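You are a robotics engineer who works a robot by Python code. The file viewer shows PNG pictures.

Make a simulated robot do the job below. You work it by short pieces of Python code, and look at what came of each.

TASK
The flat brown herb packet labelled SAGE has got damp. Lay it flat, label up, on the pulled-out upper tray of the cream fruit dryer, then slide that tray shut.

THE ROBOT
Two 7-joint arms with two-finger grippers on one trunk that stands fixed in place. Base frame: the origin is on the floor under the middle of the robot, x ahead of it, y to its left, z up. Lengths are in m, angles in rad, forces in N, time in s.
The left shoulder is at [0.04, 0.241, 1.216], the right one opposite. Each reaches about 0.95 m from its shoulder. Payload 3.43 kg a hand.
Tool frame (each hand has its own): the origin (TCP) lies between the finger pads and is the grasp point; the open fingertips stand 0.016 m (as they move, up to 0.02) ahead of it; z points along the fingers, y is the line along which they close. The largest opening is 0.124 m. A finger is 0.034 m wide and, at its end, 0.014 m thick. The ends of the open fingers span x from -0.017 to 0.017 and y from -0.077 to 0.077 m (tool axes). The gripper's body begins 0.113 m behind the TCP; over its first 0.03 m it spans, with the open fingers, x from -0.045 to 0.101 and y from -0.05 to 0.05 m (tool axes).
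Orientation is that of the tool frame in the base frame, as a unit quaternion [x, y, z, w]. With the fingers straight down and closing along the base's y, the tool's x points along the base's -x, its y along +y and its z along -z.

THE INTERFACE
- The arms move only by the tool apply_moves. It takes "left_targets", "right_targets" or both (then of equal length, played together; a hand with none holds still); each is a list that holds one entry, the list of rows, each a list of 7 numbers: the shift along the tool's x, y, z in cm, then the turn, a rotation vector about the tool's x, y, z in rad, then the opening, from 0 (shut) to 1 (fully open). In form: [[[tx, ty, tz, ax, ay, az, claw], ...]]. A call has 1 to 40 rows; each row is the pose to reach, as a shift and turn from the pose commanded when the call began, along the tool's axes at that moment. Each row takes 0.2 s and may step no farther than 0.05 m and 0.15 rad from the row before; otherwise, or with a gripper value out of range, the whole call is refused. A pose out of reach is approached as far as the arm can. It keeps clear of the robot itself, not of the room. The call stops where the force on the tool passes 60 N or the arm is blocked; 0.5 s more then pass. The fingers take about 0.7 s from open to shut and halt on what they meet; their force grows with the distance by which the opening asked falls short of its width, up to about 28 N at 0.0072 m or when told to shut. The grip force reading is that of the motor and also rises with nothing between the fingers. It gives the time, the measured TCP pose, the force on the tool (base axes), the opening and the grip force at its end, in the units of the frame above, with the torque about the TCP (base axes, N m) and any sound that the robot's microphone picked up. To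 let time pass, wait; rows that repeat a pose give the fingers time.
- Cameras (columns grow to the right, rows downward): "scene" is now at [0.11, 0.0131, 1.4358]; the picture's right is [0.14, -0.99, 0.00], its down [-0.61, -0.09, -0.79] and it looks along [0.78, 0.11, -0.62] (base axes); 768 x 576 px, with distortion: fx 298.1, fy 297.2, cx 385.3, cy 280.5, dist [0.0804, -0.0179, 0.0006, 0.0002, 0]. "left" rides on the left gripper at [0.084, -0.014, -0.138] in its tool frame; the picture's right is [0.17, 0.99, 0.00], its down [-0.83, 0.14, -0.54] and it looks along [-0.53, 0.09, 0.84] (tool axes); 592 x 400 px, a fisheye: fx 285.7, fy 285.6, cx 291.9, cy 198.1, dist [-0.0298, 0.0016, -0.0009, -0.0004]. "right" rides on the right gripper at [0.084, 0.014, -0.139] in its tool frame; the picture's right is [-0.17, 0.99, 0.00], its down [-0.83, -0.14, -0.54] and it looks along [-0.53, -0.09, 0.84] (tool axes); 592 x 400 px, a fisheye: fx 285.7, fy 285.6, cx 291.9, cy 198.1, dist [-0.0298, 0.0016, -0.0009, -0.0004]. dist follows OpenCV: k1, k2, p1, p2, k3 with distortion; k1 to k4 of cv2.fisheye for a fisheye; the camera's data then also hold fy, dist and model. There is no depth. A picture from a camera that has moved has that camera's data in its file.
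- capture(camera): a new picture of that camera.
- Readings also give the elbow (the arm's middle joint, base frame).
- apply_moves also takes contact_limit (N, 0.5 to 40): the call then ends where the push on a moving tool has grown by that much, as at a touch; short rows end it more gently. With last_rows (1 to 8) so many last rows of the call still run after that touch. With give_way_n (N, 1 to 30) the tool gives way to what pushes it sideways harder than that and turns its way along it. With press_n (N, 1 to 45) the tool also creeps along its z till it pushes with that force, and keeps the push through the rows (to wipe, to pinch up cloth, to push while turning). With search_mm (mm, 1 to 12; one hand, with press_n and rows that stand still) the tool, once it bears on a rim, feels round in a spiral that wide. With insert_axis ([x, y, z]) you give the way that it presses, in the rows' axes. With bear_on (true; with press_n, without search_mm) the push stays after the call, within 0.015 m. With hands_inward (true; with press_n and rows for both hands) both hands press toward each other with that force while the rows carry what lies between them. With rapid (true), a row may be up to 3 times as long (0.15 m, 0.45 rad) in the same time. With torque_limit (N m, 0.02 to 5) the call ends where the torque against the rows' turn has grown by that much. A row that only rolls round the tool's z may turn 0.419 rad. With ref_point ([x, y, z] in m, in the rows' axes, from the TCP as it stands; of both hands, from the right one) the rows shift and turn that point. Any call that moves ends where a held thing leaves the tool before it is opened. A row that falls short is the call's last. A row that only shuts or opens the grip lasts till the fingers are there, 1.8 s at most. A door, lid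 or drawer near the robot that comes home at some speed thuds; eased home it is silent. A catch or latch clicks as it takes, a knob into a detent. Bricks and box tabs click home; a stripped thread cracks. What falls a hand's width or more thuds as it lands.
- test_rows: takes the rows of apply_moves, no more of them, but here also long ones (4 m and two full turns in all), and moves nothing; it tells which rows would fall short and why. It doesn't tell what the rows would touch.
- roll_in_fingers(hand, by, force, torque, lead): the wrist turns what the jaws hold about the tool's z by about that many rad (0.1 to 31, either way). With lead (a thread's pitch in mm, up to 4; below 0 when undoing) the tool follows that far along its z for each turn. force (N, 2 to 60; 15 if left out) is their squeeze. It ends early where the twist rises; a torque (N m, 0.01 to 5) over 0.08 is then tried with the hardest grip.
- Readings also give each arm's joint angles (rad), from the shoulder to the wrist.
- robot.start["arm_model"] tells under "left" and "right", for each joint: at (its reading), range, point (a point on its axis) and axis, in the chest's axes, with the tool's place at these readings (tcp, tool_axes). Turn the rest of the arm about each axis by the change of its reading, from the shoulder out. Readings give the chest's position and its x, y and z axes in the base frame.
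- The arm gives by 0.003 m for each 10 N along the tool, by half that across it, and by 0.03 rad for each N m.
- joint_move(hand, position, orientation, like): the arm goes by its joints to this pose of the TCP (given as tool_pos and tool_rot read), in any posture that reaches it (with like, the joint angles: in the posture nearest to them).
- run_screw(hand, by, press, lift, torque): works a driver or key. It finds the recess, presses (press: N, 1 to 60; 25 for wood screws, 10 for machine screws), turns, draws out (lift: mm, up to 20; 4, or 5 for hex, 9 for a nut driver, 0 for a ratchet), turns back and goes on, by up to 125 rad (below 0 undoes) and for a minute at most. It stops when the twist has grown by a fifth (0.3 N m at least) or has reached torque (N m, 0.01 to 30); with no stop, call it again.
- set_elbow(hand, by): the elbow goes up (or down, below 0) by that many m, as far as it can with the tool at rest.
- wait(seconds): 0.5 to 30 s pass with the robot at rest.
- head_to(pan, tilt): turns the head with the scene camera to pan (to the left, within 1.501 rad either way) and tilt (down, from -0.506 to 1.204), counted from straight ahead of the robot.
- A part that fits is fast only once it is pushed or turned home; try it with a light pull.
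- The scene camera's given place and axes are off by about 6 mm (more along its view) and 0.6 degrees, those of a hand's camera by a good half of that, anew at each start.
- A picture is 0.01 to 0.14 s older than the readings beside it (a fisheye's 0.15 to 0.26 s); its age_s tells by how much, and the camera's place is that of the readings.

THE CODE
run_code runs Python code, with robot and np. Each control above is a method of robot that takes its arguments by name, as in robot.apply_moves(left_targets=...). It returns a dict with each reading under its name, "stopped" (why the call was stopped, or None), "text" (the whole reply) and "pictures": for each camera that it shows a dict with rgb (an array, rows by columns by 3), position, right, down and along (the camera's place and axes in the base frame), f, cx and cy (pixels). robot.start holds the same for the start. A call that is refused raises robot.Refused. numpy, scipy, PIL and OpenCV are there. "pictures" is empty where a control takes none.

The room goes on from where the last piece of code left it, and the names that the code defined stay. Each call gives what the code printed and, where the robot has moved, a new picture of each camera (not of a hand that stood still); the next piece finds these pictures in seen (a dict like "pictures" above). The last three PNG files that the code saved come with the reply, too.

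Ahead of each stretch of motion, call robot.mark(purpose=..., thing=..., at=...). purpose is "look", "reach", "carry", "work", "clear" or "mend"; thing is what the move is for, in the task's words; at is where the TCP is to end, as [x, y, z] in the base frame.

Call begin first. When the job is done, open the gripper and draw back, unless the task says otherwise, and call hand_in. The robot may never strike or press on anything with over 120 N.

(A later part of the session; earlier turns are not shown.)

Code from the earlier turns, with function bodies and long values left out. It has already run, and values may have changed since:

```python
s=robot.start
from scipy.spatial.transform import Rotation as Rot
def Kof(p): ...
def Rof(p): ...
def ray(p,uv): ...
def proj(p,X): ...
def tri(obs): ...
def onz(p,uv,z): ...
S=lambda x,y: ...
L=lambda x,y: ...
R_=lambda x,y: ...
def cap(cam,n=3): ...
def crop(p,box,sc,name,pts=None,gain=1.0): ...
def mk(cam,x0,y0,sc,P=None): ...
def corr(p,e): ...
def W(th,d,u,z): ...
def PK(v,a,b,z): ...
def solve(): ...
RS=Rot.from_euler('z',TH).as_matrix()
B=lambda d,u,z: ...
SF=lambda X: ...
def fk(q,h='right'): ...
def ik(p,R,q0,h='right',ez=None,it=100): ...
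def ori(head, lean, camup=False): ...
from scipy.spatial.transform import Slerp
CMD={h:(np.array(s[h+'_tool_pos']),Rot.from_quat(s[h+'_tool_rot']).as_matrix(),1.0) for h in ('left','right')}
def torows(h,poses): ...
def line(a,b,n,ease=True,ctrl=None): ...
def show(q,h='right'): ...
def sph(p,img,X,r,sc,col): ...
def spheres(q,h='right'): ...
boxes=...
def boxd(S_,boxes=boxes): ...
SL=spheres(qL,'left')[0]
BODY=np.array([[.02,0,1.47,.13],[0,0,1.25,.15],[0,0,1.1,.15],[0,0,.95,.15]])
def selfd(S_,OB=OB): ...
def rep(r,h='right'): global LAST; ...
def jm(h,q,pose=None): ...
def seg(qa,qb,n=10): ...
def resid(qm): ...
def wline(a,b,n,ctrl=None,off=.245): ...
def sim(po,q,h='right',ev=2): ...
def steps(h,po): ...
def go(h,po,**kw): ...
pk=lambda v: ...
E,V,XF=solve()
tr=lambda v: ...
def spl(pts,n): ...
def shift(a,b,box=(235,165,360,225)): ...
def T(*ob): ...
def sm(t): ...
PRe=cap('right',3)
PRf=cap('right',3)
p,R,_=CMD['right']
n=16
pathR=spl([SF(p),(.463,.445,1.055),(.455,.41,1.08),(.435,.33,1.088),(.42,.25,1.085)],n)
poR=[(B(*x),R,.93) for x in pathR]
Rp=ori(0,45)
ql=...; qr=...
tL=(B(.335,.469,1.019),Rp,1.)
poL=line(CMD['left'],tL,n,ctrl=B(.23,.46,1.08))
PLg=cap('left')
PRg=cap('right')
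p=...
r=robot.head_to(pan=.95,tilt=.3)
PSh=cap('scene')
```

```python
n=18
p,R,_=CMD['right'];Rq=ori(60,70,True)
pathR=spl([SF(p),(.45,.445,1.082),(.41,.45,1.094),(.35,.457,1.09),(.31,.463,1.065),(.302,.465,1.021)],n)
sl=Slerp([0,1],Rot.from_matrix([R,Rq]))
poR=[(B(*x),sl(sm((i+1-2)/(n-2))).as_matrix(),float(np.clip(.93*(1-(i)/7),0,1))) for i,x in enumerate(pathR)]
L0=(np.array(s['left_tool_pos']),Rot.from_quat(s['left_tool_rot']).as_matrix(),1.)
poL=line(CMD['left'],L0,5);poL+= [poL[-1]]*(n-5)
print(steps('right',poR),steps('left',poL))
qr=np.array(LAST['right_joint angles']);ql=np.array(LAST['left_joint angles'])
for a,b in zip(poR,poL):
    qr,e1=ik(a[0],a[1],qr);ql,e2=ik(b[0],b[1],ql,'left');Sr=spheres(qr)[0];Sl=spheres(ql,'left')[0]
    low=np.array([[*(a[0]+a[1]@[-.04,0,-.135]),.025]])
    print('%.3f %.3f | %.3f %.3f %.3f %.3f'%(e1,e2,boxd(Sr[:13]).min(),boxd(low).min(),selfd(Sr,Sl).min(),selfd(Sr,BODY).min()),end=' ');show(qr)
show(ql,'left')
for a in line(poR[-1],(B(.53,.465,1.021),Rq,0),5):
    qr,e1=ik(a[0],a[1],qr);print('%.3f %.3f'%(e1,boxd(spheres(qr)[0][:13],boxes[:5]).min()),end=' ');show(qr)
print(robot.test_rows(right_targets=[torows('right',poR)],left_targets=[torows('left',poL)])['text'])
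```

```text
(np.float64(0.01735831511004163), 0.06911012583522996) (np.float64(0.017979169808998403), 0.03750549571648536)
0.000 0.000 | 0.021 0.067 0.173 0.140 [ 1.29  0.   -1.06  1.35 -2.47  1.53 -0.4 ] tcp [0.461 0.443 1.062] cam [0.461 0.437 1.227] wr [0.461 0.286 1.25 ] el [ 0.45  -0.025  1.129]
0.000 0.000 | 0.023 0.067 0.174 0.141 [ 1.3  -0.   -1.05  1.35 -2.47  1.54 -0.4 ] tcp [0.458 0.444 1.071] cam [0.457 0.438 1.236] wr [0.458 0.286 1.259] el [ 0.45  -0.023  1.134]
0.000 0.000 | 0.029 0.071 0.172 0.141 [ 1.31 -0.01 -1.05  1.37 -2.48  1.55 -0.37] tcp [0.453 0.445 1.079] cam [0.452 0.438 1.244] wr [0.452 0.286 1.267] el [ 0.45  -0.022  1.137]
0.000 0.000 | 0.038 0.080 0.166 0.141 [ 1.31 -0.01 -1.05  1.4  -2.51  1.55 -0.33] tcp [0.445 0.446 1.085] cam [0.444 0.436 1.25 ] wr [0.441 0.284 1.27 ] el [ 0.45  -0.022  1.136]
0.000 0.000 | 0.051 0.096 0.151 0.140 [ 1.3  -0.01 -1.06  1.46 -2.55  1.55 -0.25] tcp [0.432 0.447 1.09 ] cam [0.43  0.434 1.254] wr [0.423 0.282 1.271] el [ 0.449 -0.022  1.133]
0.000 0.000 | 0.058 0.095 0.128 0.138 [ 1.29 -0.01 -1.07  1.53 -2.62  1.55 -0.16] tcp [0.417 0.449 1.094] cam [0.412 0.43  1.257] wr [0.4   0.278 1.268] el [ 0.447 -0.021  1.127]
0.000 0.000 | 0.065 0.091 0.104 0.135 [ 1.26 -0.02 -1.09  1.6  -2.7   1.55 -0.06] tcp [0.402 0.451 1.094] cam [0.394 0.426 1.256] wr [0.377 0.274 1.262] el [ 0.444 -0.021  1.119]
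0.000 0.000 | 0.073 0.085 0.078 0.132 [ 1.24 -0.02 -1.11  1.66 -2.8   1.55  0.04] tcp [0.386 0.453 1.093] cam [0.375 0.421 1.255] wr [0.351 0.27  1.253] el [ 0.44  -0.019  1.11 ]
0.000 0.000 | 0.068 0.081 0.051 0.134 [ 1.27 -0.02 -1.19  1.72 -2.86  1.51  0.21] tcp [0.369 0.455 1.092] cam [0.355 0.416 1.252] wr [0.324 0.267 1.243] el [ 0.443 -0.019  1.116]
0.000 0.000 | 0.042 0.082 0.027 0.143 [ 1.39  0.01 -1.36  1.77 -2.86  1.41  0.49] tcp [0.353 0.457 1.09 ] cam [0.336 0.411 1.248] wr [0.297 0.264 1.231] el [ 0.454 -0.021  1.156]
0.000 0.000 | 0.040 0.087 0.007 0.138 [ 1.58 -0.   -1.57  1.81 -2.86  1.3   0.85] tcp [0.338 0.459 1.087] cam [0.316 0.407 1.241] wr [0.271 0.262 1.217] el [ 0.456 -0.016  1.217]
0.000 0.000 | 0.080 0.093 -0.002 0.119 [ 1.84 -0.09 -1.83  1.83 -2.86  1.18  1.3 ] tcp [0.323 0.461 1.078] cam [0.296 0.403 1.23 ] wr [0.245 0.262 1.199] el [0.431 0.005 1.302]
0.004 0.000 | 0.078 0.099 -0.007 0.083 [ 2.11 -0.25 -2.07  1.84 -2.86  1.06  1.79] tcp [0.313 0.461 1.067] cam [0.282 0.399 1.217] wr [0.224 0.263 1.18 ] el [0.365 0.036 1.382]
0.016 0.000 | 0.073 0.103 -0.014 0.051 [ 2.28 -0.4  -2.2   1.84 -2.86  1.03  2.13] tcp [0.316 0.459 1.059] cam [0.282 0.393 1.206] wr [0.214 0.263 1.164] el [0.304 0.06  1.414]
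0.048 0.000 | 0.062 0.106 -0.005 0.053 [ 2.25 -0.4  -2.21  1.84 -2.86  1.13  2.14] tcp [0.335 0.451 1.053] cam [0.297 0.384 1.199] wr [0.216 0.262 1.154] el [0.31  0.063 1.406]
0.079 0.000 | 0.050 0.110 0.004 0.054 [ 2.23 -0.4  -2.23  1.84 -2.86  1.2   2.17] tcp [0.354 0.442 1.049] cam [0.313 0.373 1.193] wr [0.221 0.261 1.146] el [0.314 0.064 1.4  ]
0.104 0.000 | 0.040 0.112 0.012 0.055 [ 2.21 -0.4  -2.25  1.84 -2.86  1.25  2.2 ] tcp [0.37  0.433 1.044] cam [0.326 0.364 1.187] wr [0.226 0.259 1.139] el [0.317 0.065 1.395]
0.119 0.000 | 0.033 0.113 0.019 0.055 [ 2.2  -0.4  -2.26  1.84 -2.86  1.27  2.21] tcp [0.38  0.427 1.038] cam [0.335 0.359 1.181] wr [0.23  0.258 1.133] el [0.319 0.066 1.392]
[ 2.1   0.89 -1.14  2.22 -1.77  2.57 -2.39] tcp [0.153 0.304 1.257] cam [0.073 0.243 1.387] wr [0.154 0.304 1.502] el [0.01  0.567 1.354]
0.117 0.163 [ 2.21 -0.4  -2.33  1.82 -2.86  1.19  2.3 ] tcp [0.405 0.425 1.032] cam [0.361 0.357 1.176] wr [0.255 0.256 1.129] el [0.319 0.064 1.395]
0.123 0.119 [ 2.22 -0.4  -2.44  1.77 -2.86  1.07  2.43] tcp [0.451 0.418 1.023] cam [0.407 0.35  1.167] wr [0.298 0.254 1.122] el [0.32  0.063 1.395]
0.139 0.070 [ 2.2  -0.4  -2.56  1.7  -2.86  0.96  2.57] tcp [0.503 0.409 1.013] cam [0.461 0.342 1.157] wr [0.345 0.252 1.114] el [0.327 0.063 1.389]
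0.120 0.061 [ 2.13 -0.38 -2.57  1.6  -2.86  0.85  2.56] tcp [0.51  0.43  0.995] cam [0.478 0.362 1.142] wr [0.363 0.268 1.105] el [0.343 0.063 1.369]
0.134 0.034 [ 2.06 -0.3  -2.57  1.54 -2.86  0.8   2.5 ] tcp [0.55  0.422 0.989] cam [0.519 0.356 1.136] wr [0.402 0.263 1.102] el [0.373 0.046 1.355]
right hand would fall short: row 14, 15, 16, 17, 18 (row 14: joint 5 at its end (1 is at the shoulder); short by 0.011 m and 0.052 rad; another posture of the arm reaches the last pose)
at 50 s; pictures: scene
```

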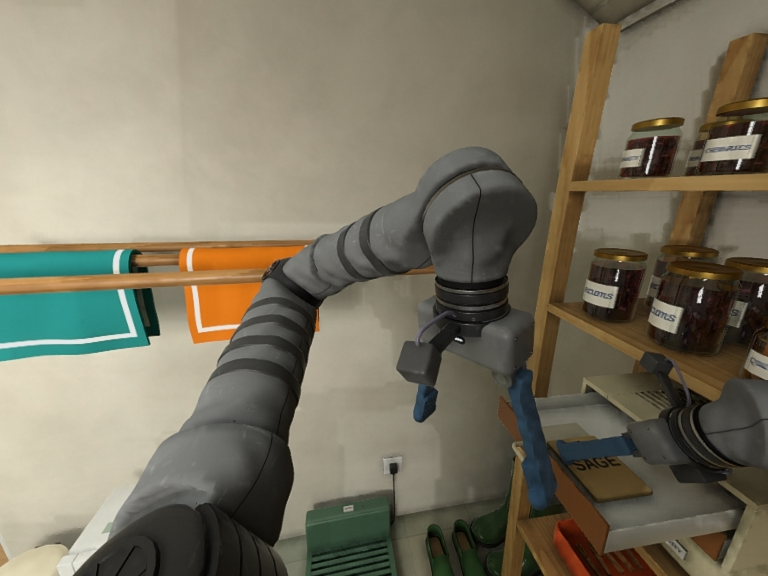

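```python
qr0=np.array(LAST['right_joint angles']);res_=[]
def tiltR(lean,t,hd=90):return RS@Rot.from_euler('y',-t,degrees=True).as_matrix()@RS.T@ori(hd,lean,True)
for hd in (90,):
  for lean in (20,30,40,50,60):
    for t in (0,10,15,20,25):
        Rq=tiltR(lean,t,hd);o=[]
        for d in (.30,.53):
            q,e=ik(B(d,.465,1.025),Rq,qr0,ez=1.11);S_=spheres(q)[0];o.append((round(e,3),round(q[1],2),round(q[4],2),round(boxd(S_[:13],boxes[:5]).min(),3),round(selfd(S_,SL).min(),3)))
        print(hd,lean,t,np.array(o[0])[[0,1,2,4]],np.array(o[1])[[0,2,3]])
```

```text
90 20 0 [ 0.076 -0.4   -2.86   0.063] [ 0.327 -2.86  -0.014]
90 20 10 [ 0.155 -0.4   -2.86   0.039] [ 0.348 -2.86   0.019]
90 20 15 [ 0.208 -0.4   -2.86   0.025] [ 0.335 -2.86   0.043]
90 20 20 [ 0.292 -0.4   -2.86   0.009] [ 0.312 -2.86   0.062]
90 20 25 [ 0.406 -0.37  -2.86  -0.014] [ 0.289 -2.86   0.074]
90 30 0 [ 0.    -0.25  -2.77   0.054] [ 0.182 -2.86  -0.008]
90 30 10 [ 0.043 -0.28  -2.86   0.027] [ 0.091 -2.86   0.005]
90 30 15 [ 0.083 -0.29  -2.86   0.014] [ 0.071 -2.86   0.013]
90 30 20 [ 0.126 -0.31  -2.86   0.002] [ 0.07  -2.86   0.023]
90 30 25 [ 0.173 -0.32  -2.86  -0.012] [ 0.079 -2.86   0.036]
90 40 0 [ 0.    -0.12  -2.66   0.048] [ 0.    -2.58  -0.038]
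90 40 10 [ 0.    -0.16  -2.86   0.024] [ 0.   -2.63 -0.01]
90 40 15 [ 0.036 -0.17  -2.86   0.015] [ 0.    -2.68   0.005]
90 40 20 [ 0.074 -0.19  -2.86   0.006] [ 0.    -2.75   0.013]
90 40 25 [ 0.114 -0.21  -2.86  -0.002] [ 0.   -2.81  0.02]
90 50 0 [ 0.    -0.02  -2.67   0.052] [ 0.    -2.24  -0.044]
90 50 10 [ 0.    -0.05  -2.85   0.033] [ 0.    -2.39  -0.017]
90 50 15 [ 0.029 -0.07  -2.86   0.026] [ 0.    -2.48  -0.003]
90 50 20 [ 0.063 -0.09  -2.86   0.019] [ 0.   -2.57  0.01]
90 50 25 [ 0.098 -0.1   -2.86   0.014] [ 0.    -2.66   0.023]
90 60 0 [ 0.     0.06  -2.78   0.072] [ 0.    -2.02  -0.026]
90 60 10 [ 0.027  0.03  -2.86   0.059] [ 0.    -2.23  -0.011]
90 60 15 [ 0.055  0.02  -2.86   0.054] [ 0.    -2.33  -0.002]
90 60 20 [ 0.084  0.    -2.86   0.049] [ 0.    -2.44   0.009]
90 60 25 [ 0.113 -0.01  -2.86   0.044] [ 0.    -2.55   0.019]
at 50 s; pictures: none, as the robot has not moved
```

```python
cT=np.array([0,.007,.011]);n=15
p,R,_=CMD['right'];Rq=ori(87,50,True)
pS=B(.318,.468,1.02)-Rq@cT;print(SF(pS))
pathR=spl([SF(p),(.45,.445,1.082),(.41,.45,1.092),(.355,.455,1.087),(.318,.458,1.064),SF(pS)],n)
sl=Slerp([0,1],Rot.from_matrix([R,Rq]))
poR=[(B(*x),sl(sm((i+1)/n)).as_matrix(),float(np.clip(.93*(1-(i+1)/5),0,1))) for i,x in enumerate(pathR)]
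poL=line(CMD['left'],L0,5);poL+= [poL[-1]]*(n-5)
def chk(po,qr,ev=2):
    for i,a in enumerate(po):
        qr,e1=ik(a[0],a[1],qr);Sr=spheres(qr)[0]
        cam=np.array([[*(a[0]+a[1]@[.088,.016,-.145]),.026]])
        if i%ev==0 or i==len(po)-1:print('%.3f | %.3f %.3f %.3f'%(e1,boxd(Sr[:12],boxes[:5]).min(),boxd(cam).min(),selfd(Sr,SL).min()),end=' ');show(qr)
    return qr
qr=chk(poR,qr0)
def push(Ra,Rb,d0,d1,n):
    sl=Slerp([0,1],Rot.from_matrix([Ra,Rb]));o=[]
    for i in range(1,n+1):
        t=i/n;t=.5*t+.5*sm(t);R=sl(np.clip((t-.1)/.9,0,1)).as_matrix();o.append((B(d0+(d1-d0)*t,.468,1.02)-R@cT,R,0.))
    return o
for hd,lean,t in((65,55,10),(70,55,15),(60,60,5)):
    Re=tiltR(lean,t,hd);print(hd,lean,t);pp=push(Rq,Re,.318,.52,18)+push(Re,Re,.52,.542,1);chk(pp,qr,3)
    print(robot.test_rows(right_targets=[torows('right',poR+pp)],left_targets=[torows('left',poL+[poL[-1]]*19)])['text'])
```

```text
[0.3106 0.46   1.0271]
0.000 | 0.021 0.051 0.186 [ 1.29  0.   -1.05  1.35 -2.47  1.53 -0.4 ] tcp [0.461 0.443 1.063] cam [0.46  0.437 1.228] wr [0.461 0.285 1.251] el [ 0.45  -0.025  1.129]
0.000 | 0.031 0.070 0.176 [ 1.31 -0.   -1.05  1.38 -2.48  1.55 -0.36] tcp [0.45  0.445 1.082] cam [0.45  0.436 1.246] wr [0.45  0.284 1.267] el [ 0.45  -0.023  1.136]
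0.000 | 0.053 0.099 0.148 [ 1.3  -0.02 -1.05  1.46 -2.53  1.56 -0.28] tcp [0.422 0.449 1.091] cam [0.421 0.435 1.255] wr [0.42  0.283 1.272] el [ 0.448 -0.019  1.132]
0.000 | 0.066 0.131 0.110 [ 1.27 -0.03 -1.07  1.56 -2.6   1.56 -0.17] tcp [0.386 0.452 1.091] cam [0.385 0.433 1.254] wr [0.382 0.281 1.266] el [ 0.442 -0.015  1.122]
0.000 | 0.078 0.162 0.073 [ 1.24 -0.05 -1.1   1.64 -2.69  1.55 -0.06] tcp [0.351 0.455 1.086] cam [0.35  0.431 1.249] wr [0.345 0.278 1.255] el [ 0.434 -0.01   1.11 ]
0.000 | 0.097 0.165 0.044 [ 1.19 -0.07 -1.15  1.71 -2.78  1.54  0.02] tcp [0.321 0.458 1.068] cam [0.319 0.428 1.23 ] wr [0.313 0.275 1.232] el [ 0.425 -0.007  1.09 ]
0.000 | 0.114 0.144 0.043 [ 1.13 -0.07 -1.17  1.73 -2.84  1.5   0.06] tcp [0.312 0.459 1.046] cam [0.311 0.426 1.207] wr [0.303 0.273 1.205] el [ 0.418 -0.011  1.071]
0.000 | 0.127 0.126 0.051 [ 1.09 -0.06 -1.19  1.73 -2.86  1.46  0.08] tcp [0.311 0.46  1.027] cam [0.309 0.425 1.188] wr [0.301 0.272 1.185] el [ 0.414 -0.015  1.057]
65 55 10
0.000 | 0.125 0.124 0.056 [ 1.09 -0.05 -1.19  1.72 -2.85  1.45  0.06] tcp [0.317 0.46  1.027] cam [0.315 0.425 1.188] wr [0.307 0.272 1.185] el [ 0.415 -0.017  1.057]
0.000 | 0.120 0.119 0.074 [ 1.09 -0.03 -1.17  1.7  -2.85  1.43  0.05] tcp [0.345 0.46  1.027] cam [0.34  0.424 1.187] wr [0.327 0.272 1.182] el [ 0.42  -0.024  1.058]
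0.000 | 0.098 0.116 0.091 [ 1.15  0.01 -1.23  1.67 -2.86  1.35  0.17] tcp [0.383 0.461 1.026] cam [0.368 0.421 1.186] wr [0.343 0.27  1.176] el [ 0.436 -0.035  1.076]
0.000 | 0.064 0.111 0.110 [ 1.26  0.06 -1.35  1.63 -2.86  1.24  0.34] tcp [0.423 0.461 1.026] cam [0.398 0.419 1.183] wr [0.361 0.272 1.168] el [ 0.453 -0.044  1.108]
0.000 | 0.034 0.084 0.130 [ 1.38  0.09 -1.5   1.58 -2.86  1.14  0.55] tcp [0.463 0.462 1.025] cam [0.427 0.419 1.18 ] wr [0.379 0.275 1.159] el [ 0.466 -0.048  1.147]
0.000 | 0.024 0.062 0.147 [ 1.49  0.08 -1.65  1.53 -2.86  1.05  0.76] tcp [0.494 0.462 1.025] cam [0.451 0.419 1.177] wr [0.394 0.279 1.152] el [ 0.47  -0.045  1.184]
0.000 | 0.022 0.030 0.175 [ 1.54  0.09 -1.72  1.46 -2.82  0.95  0.83] tcp [0.531 0.463 1.024] cam [0.483 0.419 1.176] wr [0.423 0.281 1.148] el [ 0.472 -0.046  1.2  ]
every row is in reach
70 55 15
0.000 | 0.125 0.124 0.056 [ 1.09 -0.05 -1.19  1.72 -2.85  1.45  0.06] tcp [0.317 0.46  1.027] cam [0.315 0.425 1.188] wr [0.307 0.272 1.185] el [ 0.415 -0.017  1.057]
0.000 | 0.120 0.119 0.074 [ 1.09 -0.03 -1.17  1.7  -2.85  1.42  0.04] tcp [0.345 0.46  1.027] cam [0.339 0.424 1.187] wr [0.328 0.271 1.182] el [ 0.42  -0.025  1.058]
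0.000 | 0.101 0.116 0.092 [ 1.14  0.02 -1.23  1.67 -2.86  1.34  0.12] tcp [0.383 0.46  1.026] cam [0.365 0.421 1.185] wr [0.345 0.269 1.175] el [ 0.435 -0.036  1.073]
0.000 | 0.068 0.113 0.114 [ 1.24  0.07 -1.34  1.64 -2.86  1.23  0.27] tcp [0.424 0.461 1.025] cam [0.393 0.418 1.181] wr [0.364 0.269 1.166] el [ 0.453 -0.047  1.102]
0.000 | 0.034 0.090 0.135 [ 1.36  0.1  -1.49  1.59 -2.86  1.1   0.47] tcp [0.463 0.461 1.025] cam [0.42  0.417 1.177] wr [0.383 0.27  1.155] el [ 0.467 -0.053  1.141]
0.000 | 0.021 0.069 0.154 [ 1.51  0.1  -1.69  1.55 -2.86  0.98  0.71] tcp [0.494 0.462 1.024] cam [0.442 0.416 1.173] wr [0.399 0.272 1.146] el [ 0.473 -0.051  1.189]
0.000 | 0.023 0.037 0.182 [ 1.59  0.1  -1.81  1.47 -2.82  0.85  0.84] tcp [0.531 0.462 1.024] cam [0.474 0.416 1.171] wr [0.428 0.273 1.142] el [ 0.474 -0.049  1.216]
every row is in reach
60 60 5
0.000 | 0.125 0.124 0.056 [ 1.09 -0.05 -1.19  1.72 -2.85  1.45  0.06] tcp [0.317 0.46  1.027] cam [0.315 0.425 1.188] wr [0.307 0.272 1.185] el [ 0.415 -0.017  1.057]
0.000 | 0.122 0.119 0.074 [ 1.09 -0.03 -1.17  1.7  -2.86  1.42  0.06] tcp [0.345 0.46  1.027] cam [0.34  0.423 1.187] wr [0.327 0.271 1.181] el [ 0.419 -0.025  1.056]
0.000 | 0.090 0.115 0.090 [ 1.18  0.03 -1.27  1.68 -2.86  1.31  0.25] tcp [0.382 0.461 1.026] cam [0.369 0.418 1.185] wr [0.341 0.268 1.172] el [ 0.44  -0.038  1.082]
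0.000 | 0.045 0.110 0.109 [ 1.33  0.08 -1.45  1.65 -2.86  1.17  0.55] tcp [0.423 0.461 1.026] cam [0.4   0.414 1.182] wr [0.357 0.269 1.162] el [ 0.462 -0.047  1.13 ]
0.000 | 0.023 0.083 0.129 [ 1.54  0.08 -1.71  1.6  -2.86  1.02  0.93] tcp [0.462 0.462 1.025] cam [0.43  0.411 1.178] wr [0.373 0.272 1.151] el [ 0.471 -0.044  1.198]
0.003 | 0.060 0.061 0.145 [ 1.75  0.01 -1.99  1.55 -2.86  0.9   1.34] tcp [0.494 0.462 1.024] cam [0.454 0.41  1.174] wr [0.386 0.277 1.142] el [ 0.457 -0.025  1.268]
0.000 | 0.048 0.029 0.164 [ 1.83 -0.03 -2.14  1.48 -2.85  0.78  1.54] tcp [0.531 0.463 1.025] cam [0.487 0.409 1.174] wr [0.414 0.279 1.137] el [ 0.445 -0.014  1.294]
right hand would fall short: row 33 (row 33: joint 5 at its end (1 is at the shoulder); short by 0.006 m and 0.017 rad; another posture of the arm reaches the last pose)
at 50 s; pictures: scene
```

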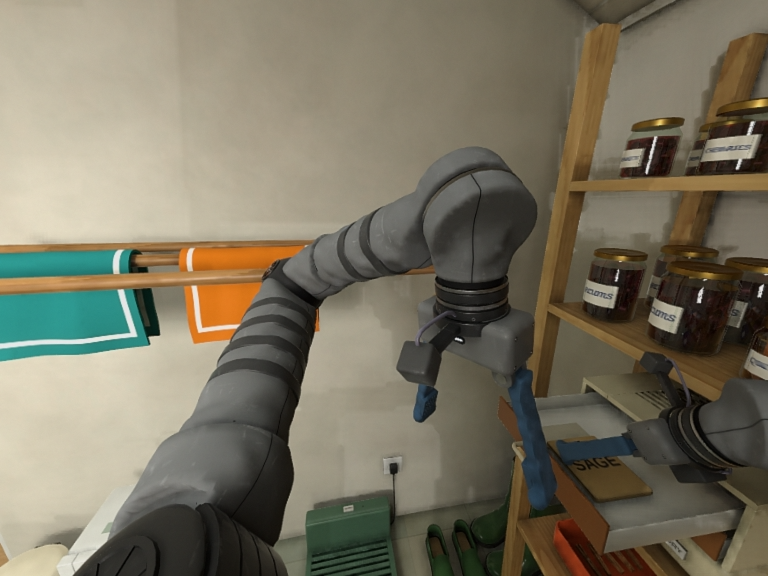

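```python
p,R,_=CMD['right'];Rq=ori(90,47,True);n=14
pS=B(.318,.468,1.02)-Rq@cT
pathR=spl([SF(p),(.45,.445,1.082),(.41,.45,1.092),(.355,.455,1.087),(.318,.458,1.064),SF(pS)],n)
sl=Slerp([0,1],Rot.from_matrix([R,Rq]))
poR=[(B(*x),sl(sm((i+1)/n)).as_matrix(),float(np.clip(.93*(1-(i+1)/5),0,1))) for i,x in enumerate(pathR)]
poL=line(CMD['left'],L0,5);poL+= [poL[-1]]*(n-5)
def push(Ra,Rb,d0,d1,n):
    sl=Slerp([0,1],Rot.from_matrix([Ra,Rb]));o=[]
    for i in range(1,n+1):
        t=i/n;t=.5*t+.5*sm(t);R=sl(np.clip((t-.2)/.8,0,1)).as_matrix();o.append((B(d0+(d1-d0)*t,.468,1.02)-R@cT,R,0.))
    return o
Re=tiltR(57,15,79);pp=push(Rq,Re,.318,.52,18)+push(Re,Re,.52,.542,1);chk(poR+pp,qr0,3)
t=robot.test_rows(right_targets=[torows('right',poR+pp)],left_targets=[torows('left',poL+[poL[-1]]*19)])['text'];print(t)
if t.startswith('every'):
    robot.mark(purpose='mend',thing='upper tray of the fruit dryer',at=[*map(float,pS)])
    r=robot.apply_moves(right_targets=[torows('right',poR)],left_targets=[torows('left',poL)])
    rep(r);rep(r,'left')
    if r['stopped'] is None:CMD['right']=poR[-1];CMD['left']=poL[-1]
    crop(cap('left'),(150,150,350,350),5,'b.png',None,1.2)
```

```text
0.000 | 0.021 0.052 0.186 [ 1.29  0.   -1.05  1.35 -2.47  1.53 -0.4 ] tcp [0.46  0.443 1.064] cam [0.46  0.437 1.229] wr [0.461 0.286 1.252] el [ 0.45  -0.025  1.129]
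0.000 | 0.047 0.086 0.163 [ 1.31 -0.01 -1.05  1.41 -2.5   1.56 -0.33] tcp [0.434 0.447 1.088] cam [0.434 0.437 1.253] wr [0.435 0.285 1.273] el [ 0.449 -0.02   1.137]
0.000 | 0.066 0.138 0.106 [ 1.28 -0.04 -1.08  1.55 -2.59  1.57 -0.18] tcp [0.377 0.453 1.09 ] cam [0.377 0.437 1.254] wr [0.377 0.285 1.268] el [ 0.44  -0.011  1.125]
0.000 | 0.088 0.169 0.054 [ 1.22 -0.08 -1.13  1.66 -2.7   1.56 -0.05] tcp [0.324 0.457 1.072] cam [0.324 0.435 1.235] wr [0.324 0.282 1.243] el [ 0.427 -0.003  1.103]
0.000 | 0.112 0.136 0.052 [ 1.14 -0.07 -1.17  1.69 -2.77  1.5  -0.01] tcp [0.311 0.46  1.036] cam [0.311 0.434 1.199] wr [0.311 0.281 1.204] el [ 0.418 -0.008  1.074]
0.000 | 0.115 0.124 0.069 [ 1.12 -0.06 -1.17  1.67 -2.75  1.47 -0.04] tcp [0.326 0.46  1.028] cam [0.326 0.434 1.19 ] wr [0.326 0.281 1.195] el [ 0.419 -0.014  1.069]
0.000 | 0.106 0.121 0.095 [ 1.12 -0.03 -1.14  1.62 -2.71  1.43 -0.09] tcp [0.358 0.46  1.027] cam [0.356 0.432 1.19 ] wr [0.355 0.279 1.193] el [ 0.426 -0.023  1.069]
0.000 | 0.101 0.118 0.117 [ 1.11  0.01 -1.13  1.61 -2.76  1.36 -0.1 ] tcp [0.397 0.46  1.026] cam [0.383 0.425 1.187] wr [0.375 0.272 1.182] el [ 0.43  -0.036  1.064]
0.000 | 0.085 0.095 0.142 [ 1.09  0.04 -1.12  1.59 -2.81  1.28 -0.11] tcp [0.438 0.46  1.025] cam [0.411 0.418 1.182] wr [0.397 0.266 1.169] el [ 0.433 -0.047  1.057]
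0.000 | 0.068 0.071 0.166 [ 1.07  0.06 -1.1   1.55 -2.86  1.19 -0.11] tcp [0.475 0.46  1.024] cam [0.436 0.412 1.177] wr [0.418 0.261 1.156] el [ 0.434 -0.056  1.051]
0.000 | 0.050 0.052 0.185 [ 1.1   0.09 -1.16  1.52 -2.86  1.08 -0.03] tcp [0.504 0.46  1.024] cam [0.455 0.408 1.172] wr [0.434 0.259 1.145] el [ 0.443 -0.064  1.061]
0.000 | 0.026 0.026 0.209 [ 1.13  0.11 -1.16  1.45 -2.8   1.01 -0.06] tcp [0.532 0.46  1.024] cam [0.482 0.407 1.171] wr [0.46  0.258 1.142] el [ 0.448 -0.067  1.068]
every row is in reach
stopped None t 53.5 tcp [0.3123 0.4609 1.0278] F [-1.5 -0.1  0.3] T [-0.01, 0.03, 0.0] w 0.0001 26.7 el [ 0.4352 -0.0122  1.1019] q [1.243, -0.033, -1.306, 1.686, -2.662, 1.351, 0.15]
left joints allow a turn about the tool's z of [0.524, -5.411]
right joints allow a turn about the tool's z of [3.142, -5.061]
the left forearm leant on something, up to 5 N 
stops so far 1
stopped None t 53.5 tcp [0.1525 0.3033 1.2567] F [-0.1 -0.   0.8] T [-0.02, 0.0, -0.02] w 0.124 0.1 el [0.0106 0.5695 1.3553] q [2.107, 0.89, -1.143, 2.225, -1.77, 2.567, -2.386]
left joints allow a turn about the tool's z of [0.524, -5.411]
right joints allow a turn about the tool's z of [3.142, -5.061]
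the left forearm leant on something, up to 5 N 
stops so far 1
at 53 s; pictures: scene, right, left, b.png
```

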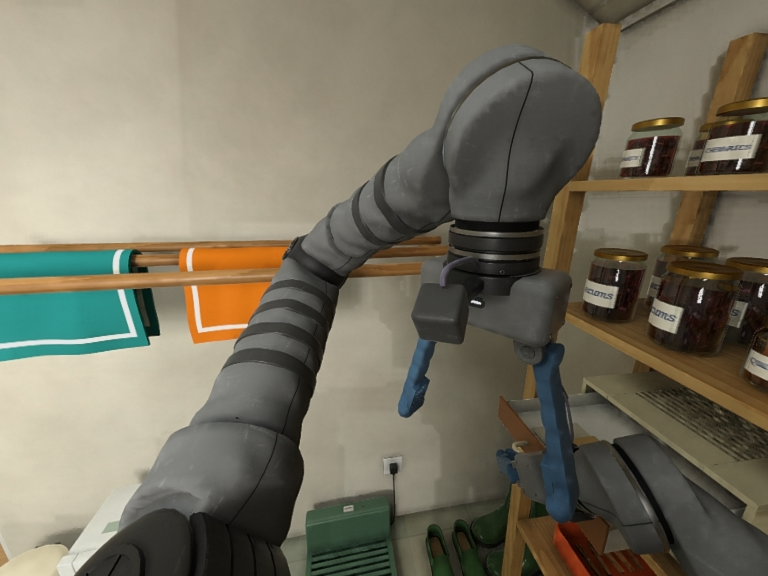

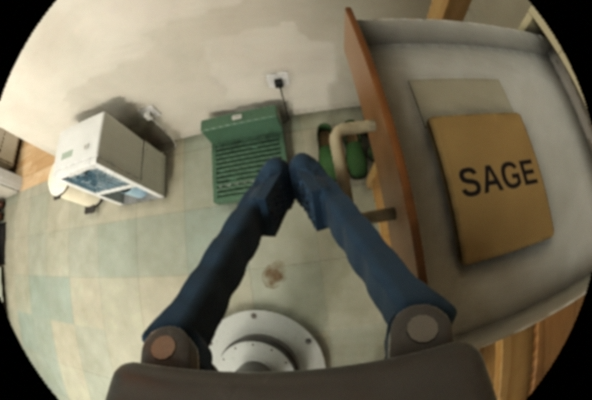

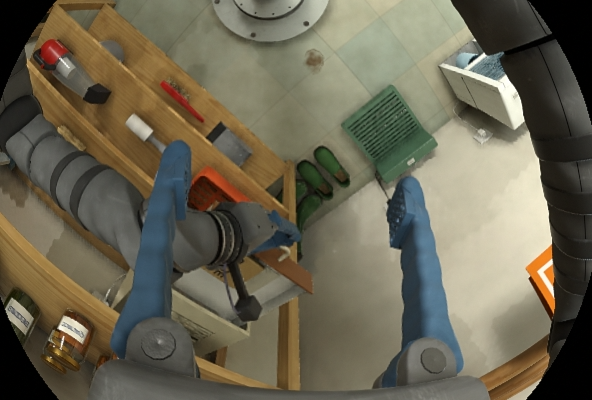

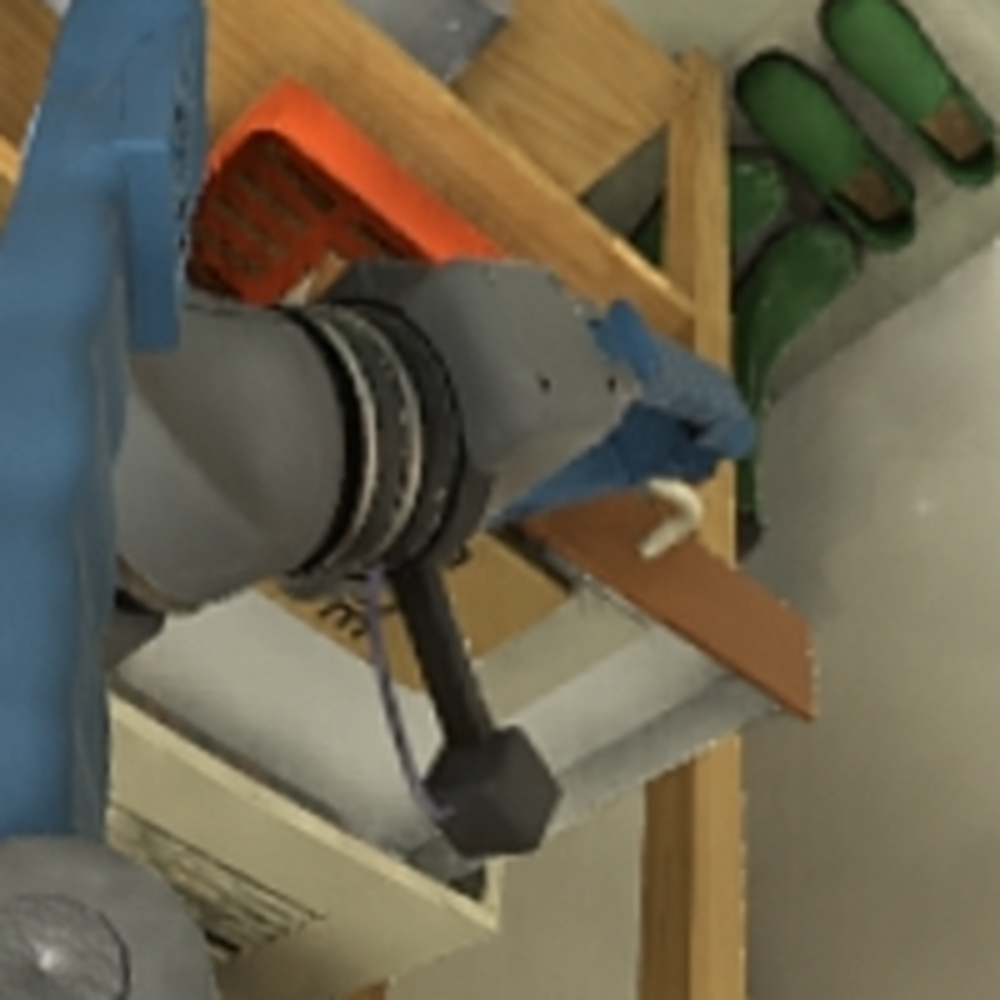

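```python
pp=push(Rq,Re,.318,.505,20)
robot.mark(purpose='work',thing='upper tray of the fruit dryer',at=[*map(float,B(.54,.468,1.02)-Re@cT)])
r=robot.head_to(pan=.145,tilt=.663);rep(r)
r=go('right',pp,contact_limit=12)
PRi=cap('right');crop(PRi,(200,0,592,400),3,'a.png',None,1.3)
crop(cap('scene'),(250,150,490,360),5,'b.png',None,1.4)
crop(cap('left'),(150,200,350,400),5,'c.png',None,1.2)
```

```text
stopped None t 55.0 tcp [0.3125 0.461  1.0279] F [-0.2  0.4 -0.1] T [-0.01, -0.02, 0.0] w 0.0001 26.1 el [ 0.4352 -0.0122  1.1019] q [1.244, -0.033, -1.306, 1.686, -2.662, 1.351, 0.15]
stops so far 1
stopped None t 62.8 tcp [0.4958 0.4608 1.0245] F [-1.8  0.4 -1.4] T [0.03, 0.03, 0.0] w 0.0001 26.2 el [ 0.4571 -0.0698  1.0919] q [1.206, 0.129, -1.311, 1.545, -2.859, 1.018, 0.169]
right joints allow a turn about the tool's z of [2.793, -4.363]
stops so far 1
err [0.0007 0.0006 0.0009] [ 0.0027 -0.0006 -0.0077]
at 63 s; pictures: scene, right, a.png, b.png, c.png
```

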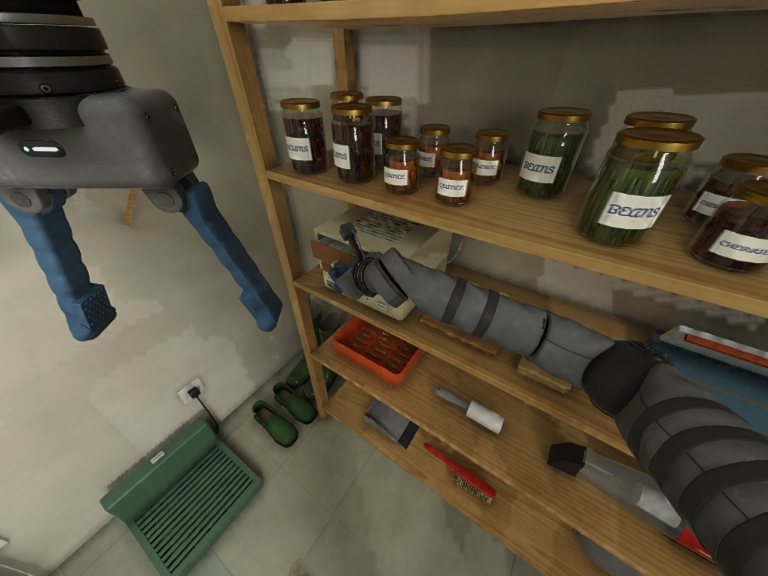

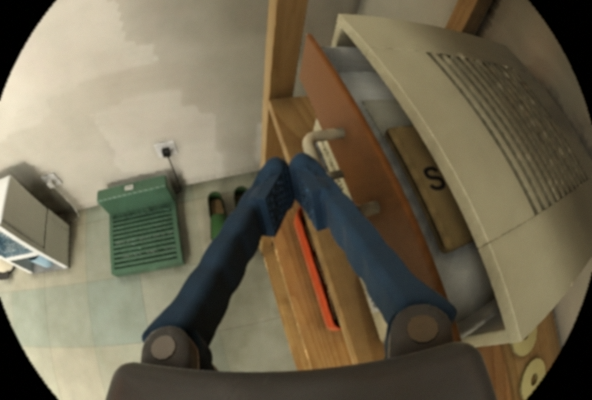

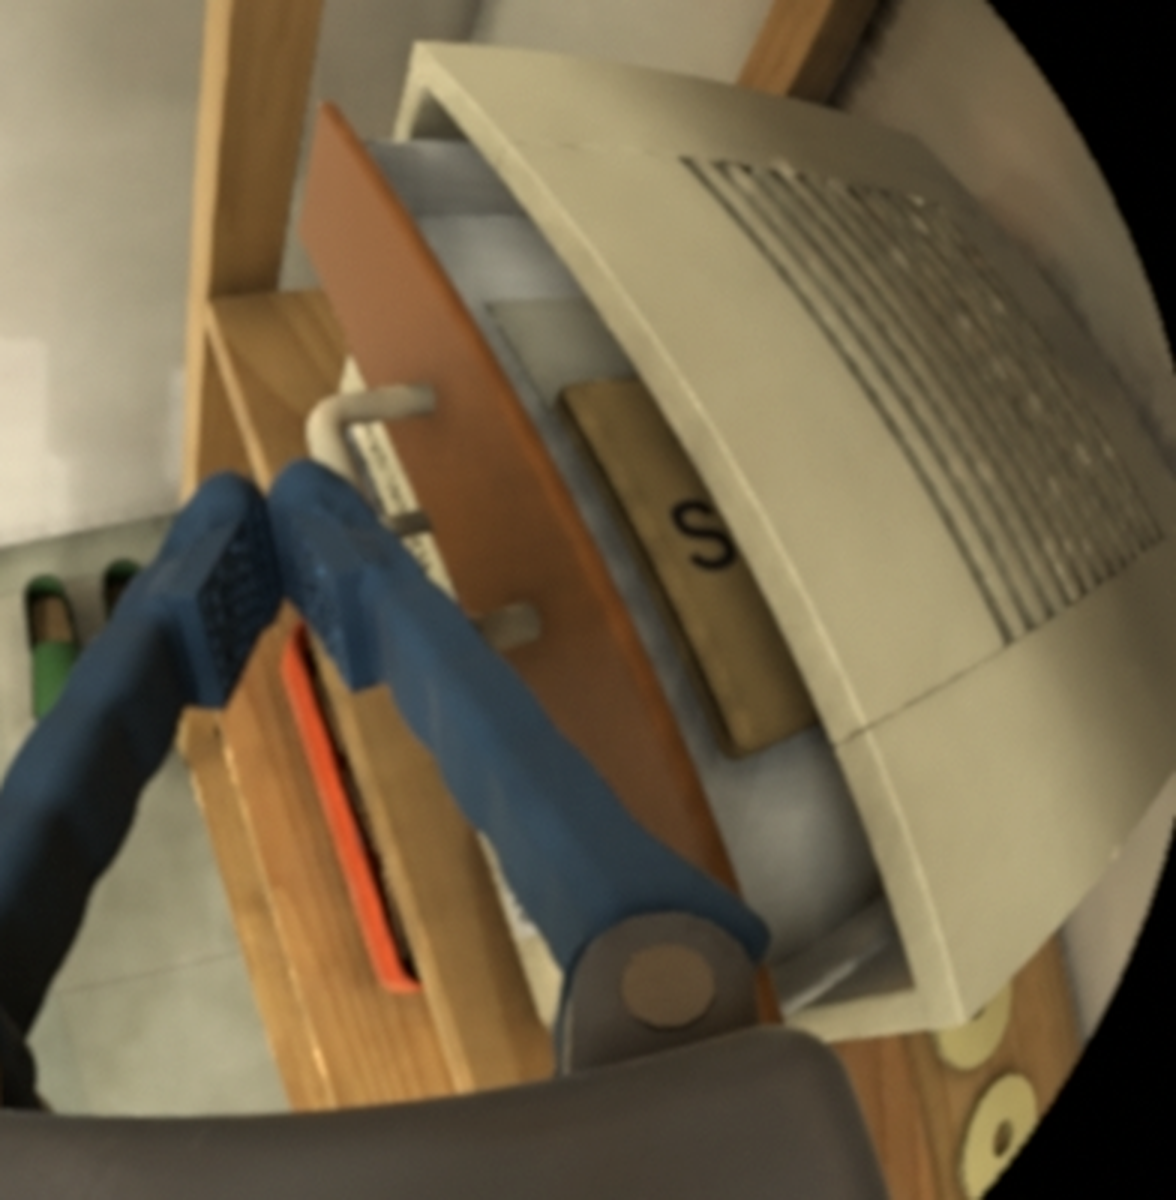

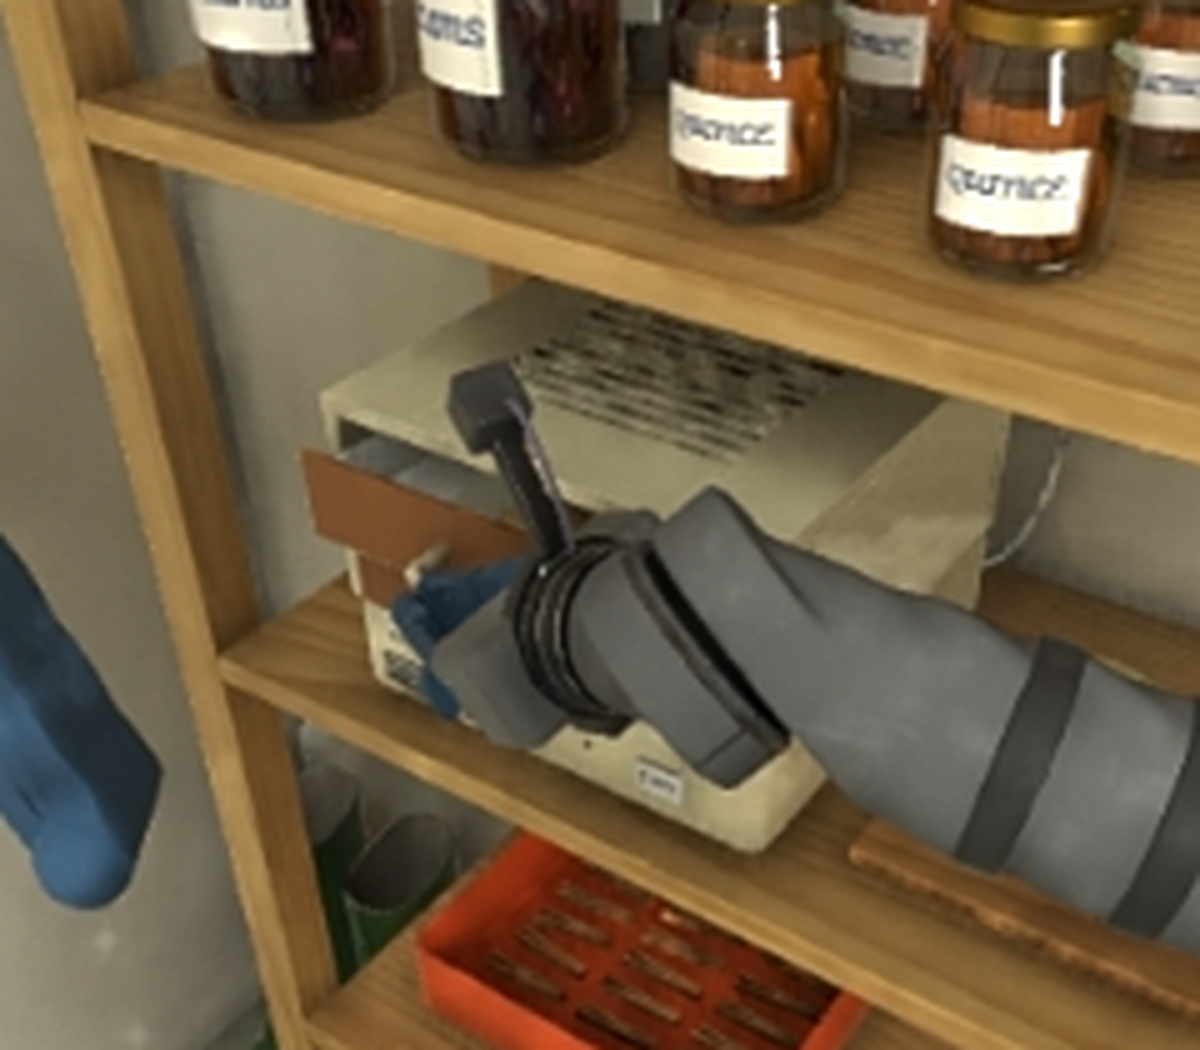

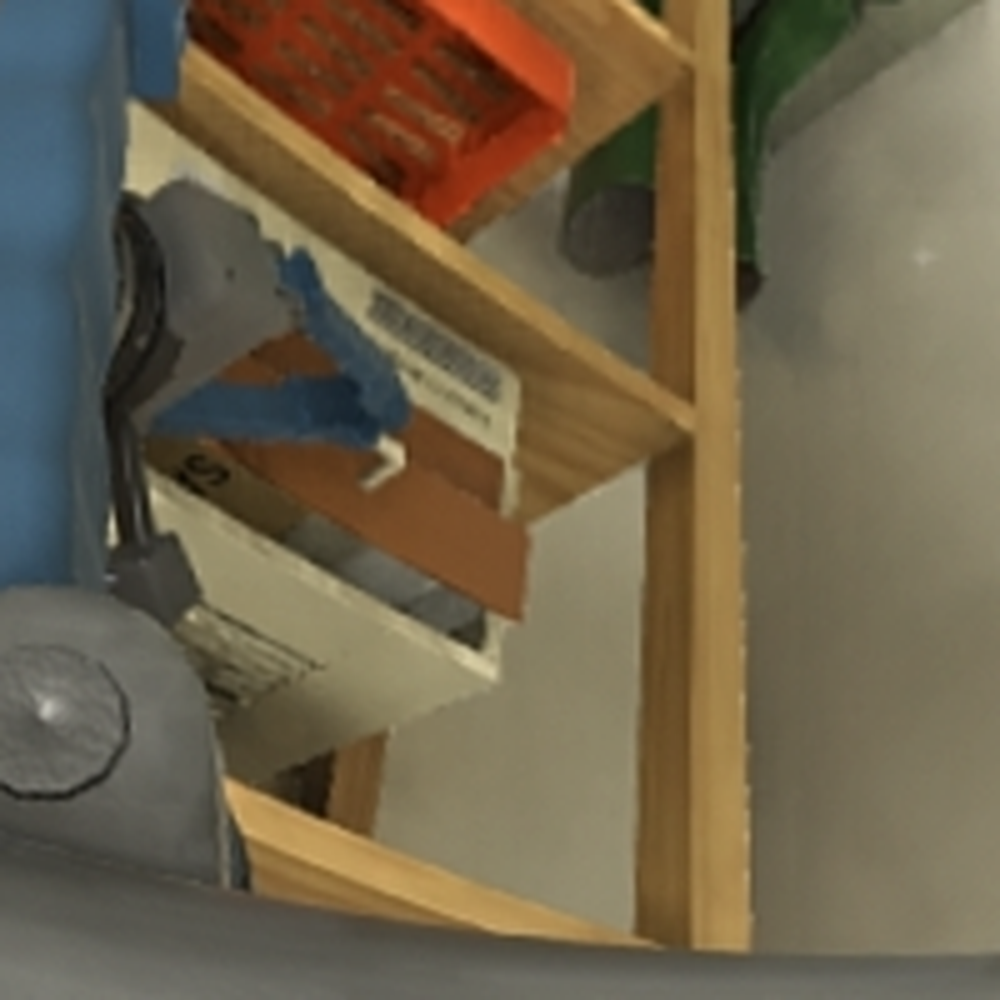

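```python
ds=[.509,.514,.519,.523,.526]+list(np.arange(.528,.547,.0018))
po=[(B(d,.468,1.02)-Re@cT,Re,0.) for d in ds]
r=go('right',po,contact_limit=7)
print(SF(np.array(r['right_tool_pos'])+Re@cT))
PRj=cap('right');crop(PRj,(200,0,592,400),3,'a.png',None,1.3)
crop(cap('scene'),(290,190,460,330),7,'b.png',None,1.4)
crop(cap('left'),(160,210,300,380),6,'c.png',None,1.2)
```

```text
stopped stopped in row 12 (right hand): the force on the tool changed by as much as was asked; the commanded pose now lies on the row's line, as far along as the tool got t 65.7 tcp [0.5199 0.4597 1.0239] F [-2.7  0.4 -0.8] T [0.02, 0.03, -0.04] w 0.0001 27.1 el [ 0.4599 -0.0734  1.0933] q [1.213, 0.138, -1.295, 1.482, -2.787, 0.962, 0.119]
right joints allow a turn about the tool's z of [3.142, -4.363]
heard thud
stops so far 1
stopped in row 12 (right hand) the force on the tool changed by as much as was asked; the commanded pose now lies on the row's line, as far along as the tool got
err [-0.0162 -0.0006  0.0003] [ 0.0027 -0.0006 -0.0077]
[0.5298 0.4674 1.0203]
at 66 s; pictures: scene, right, a.png, b.png, c.png
```

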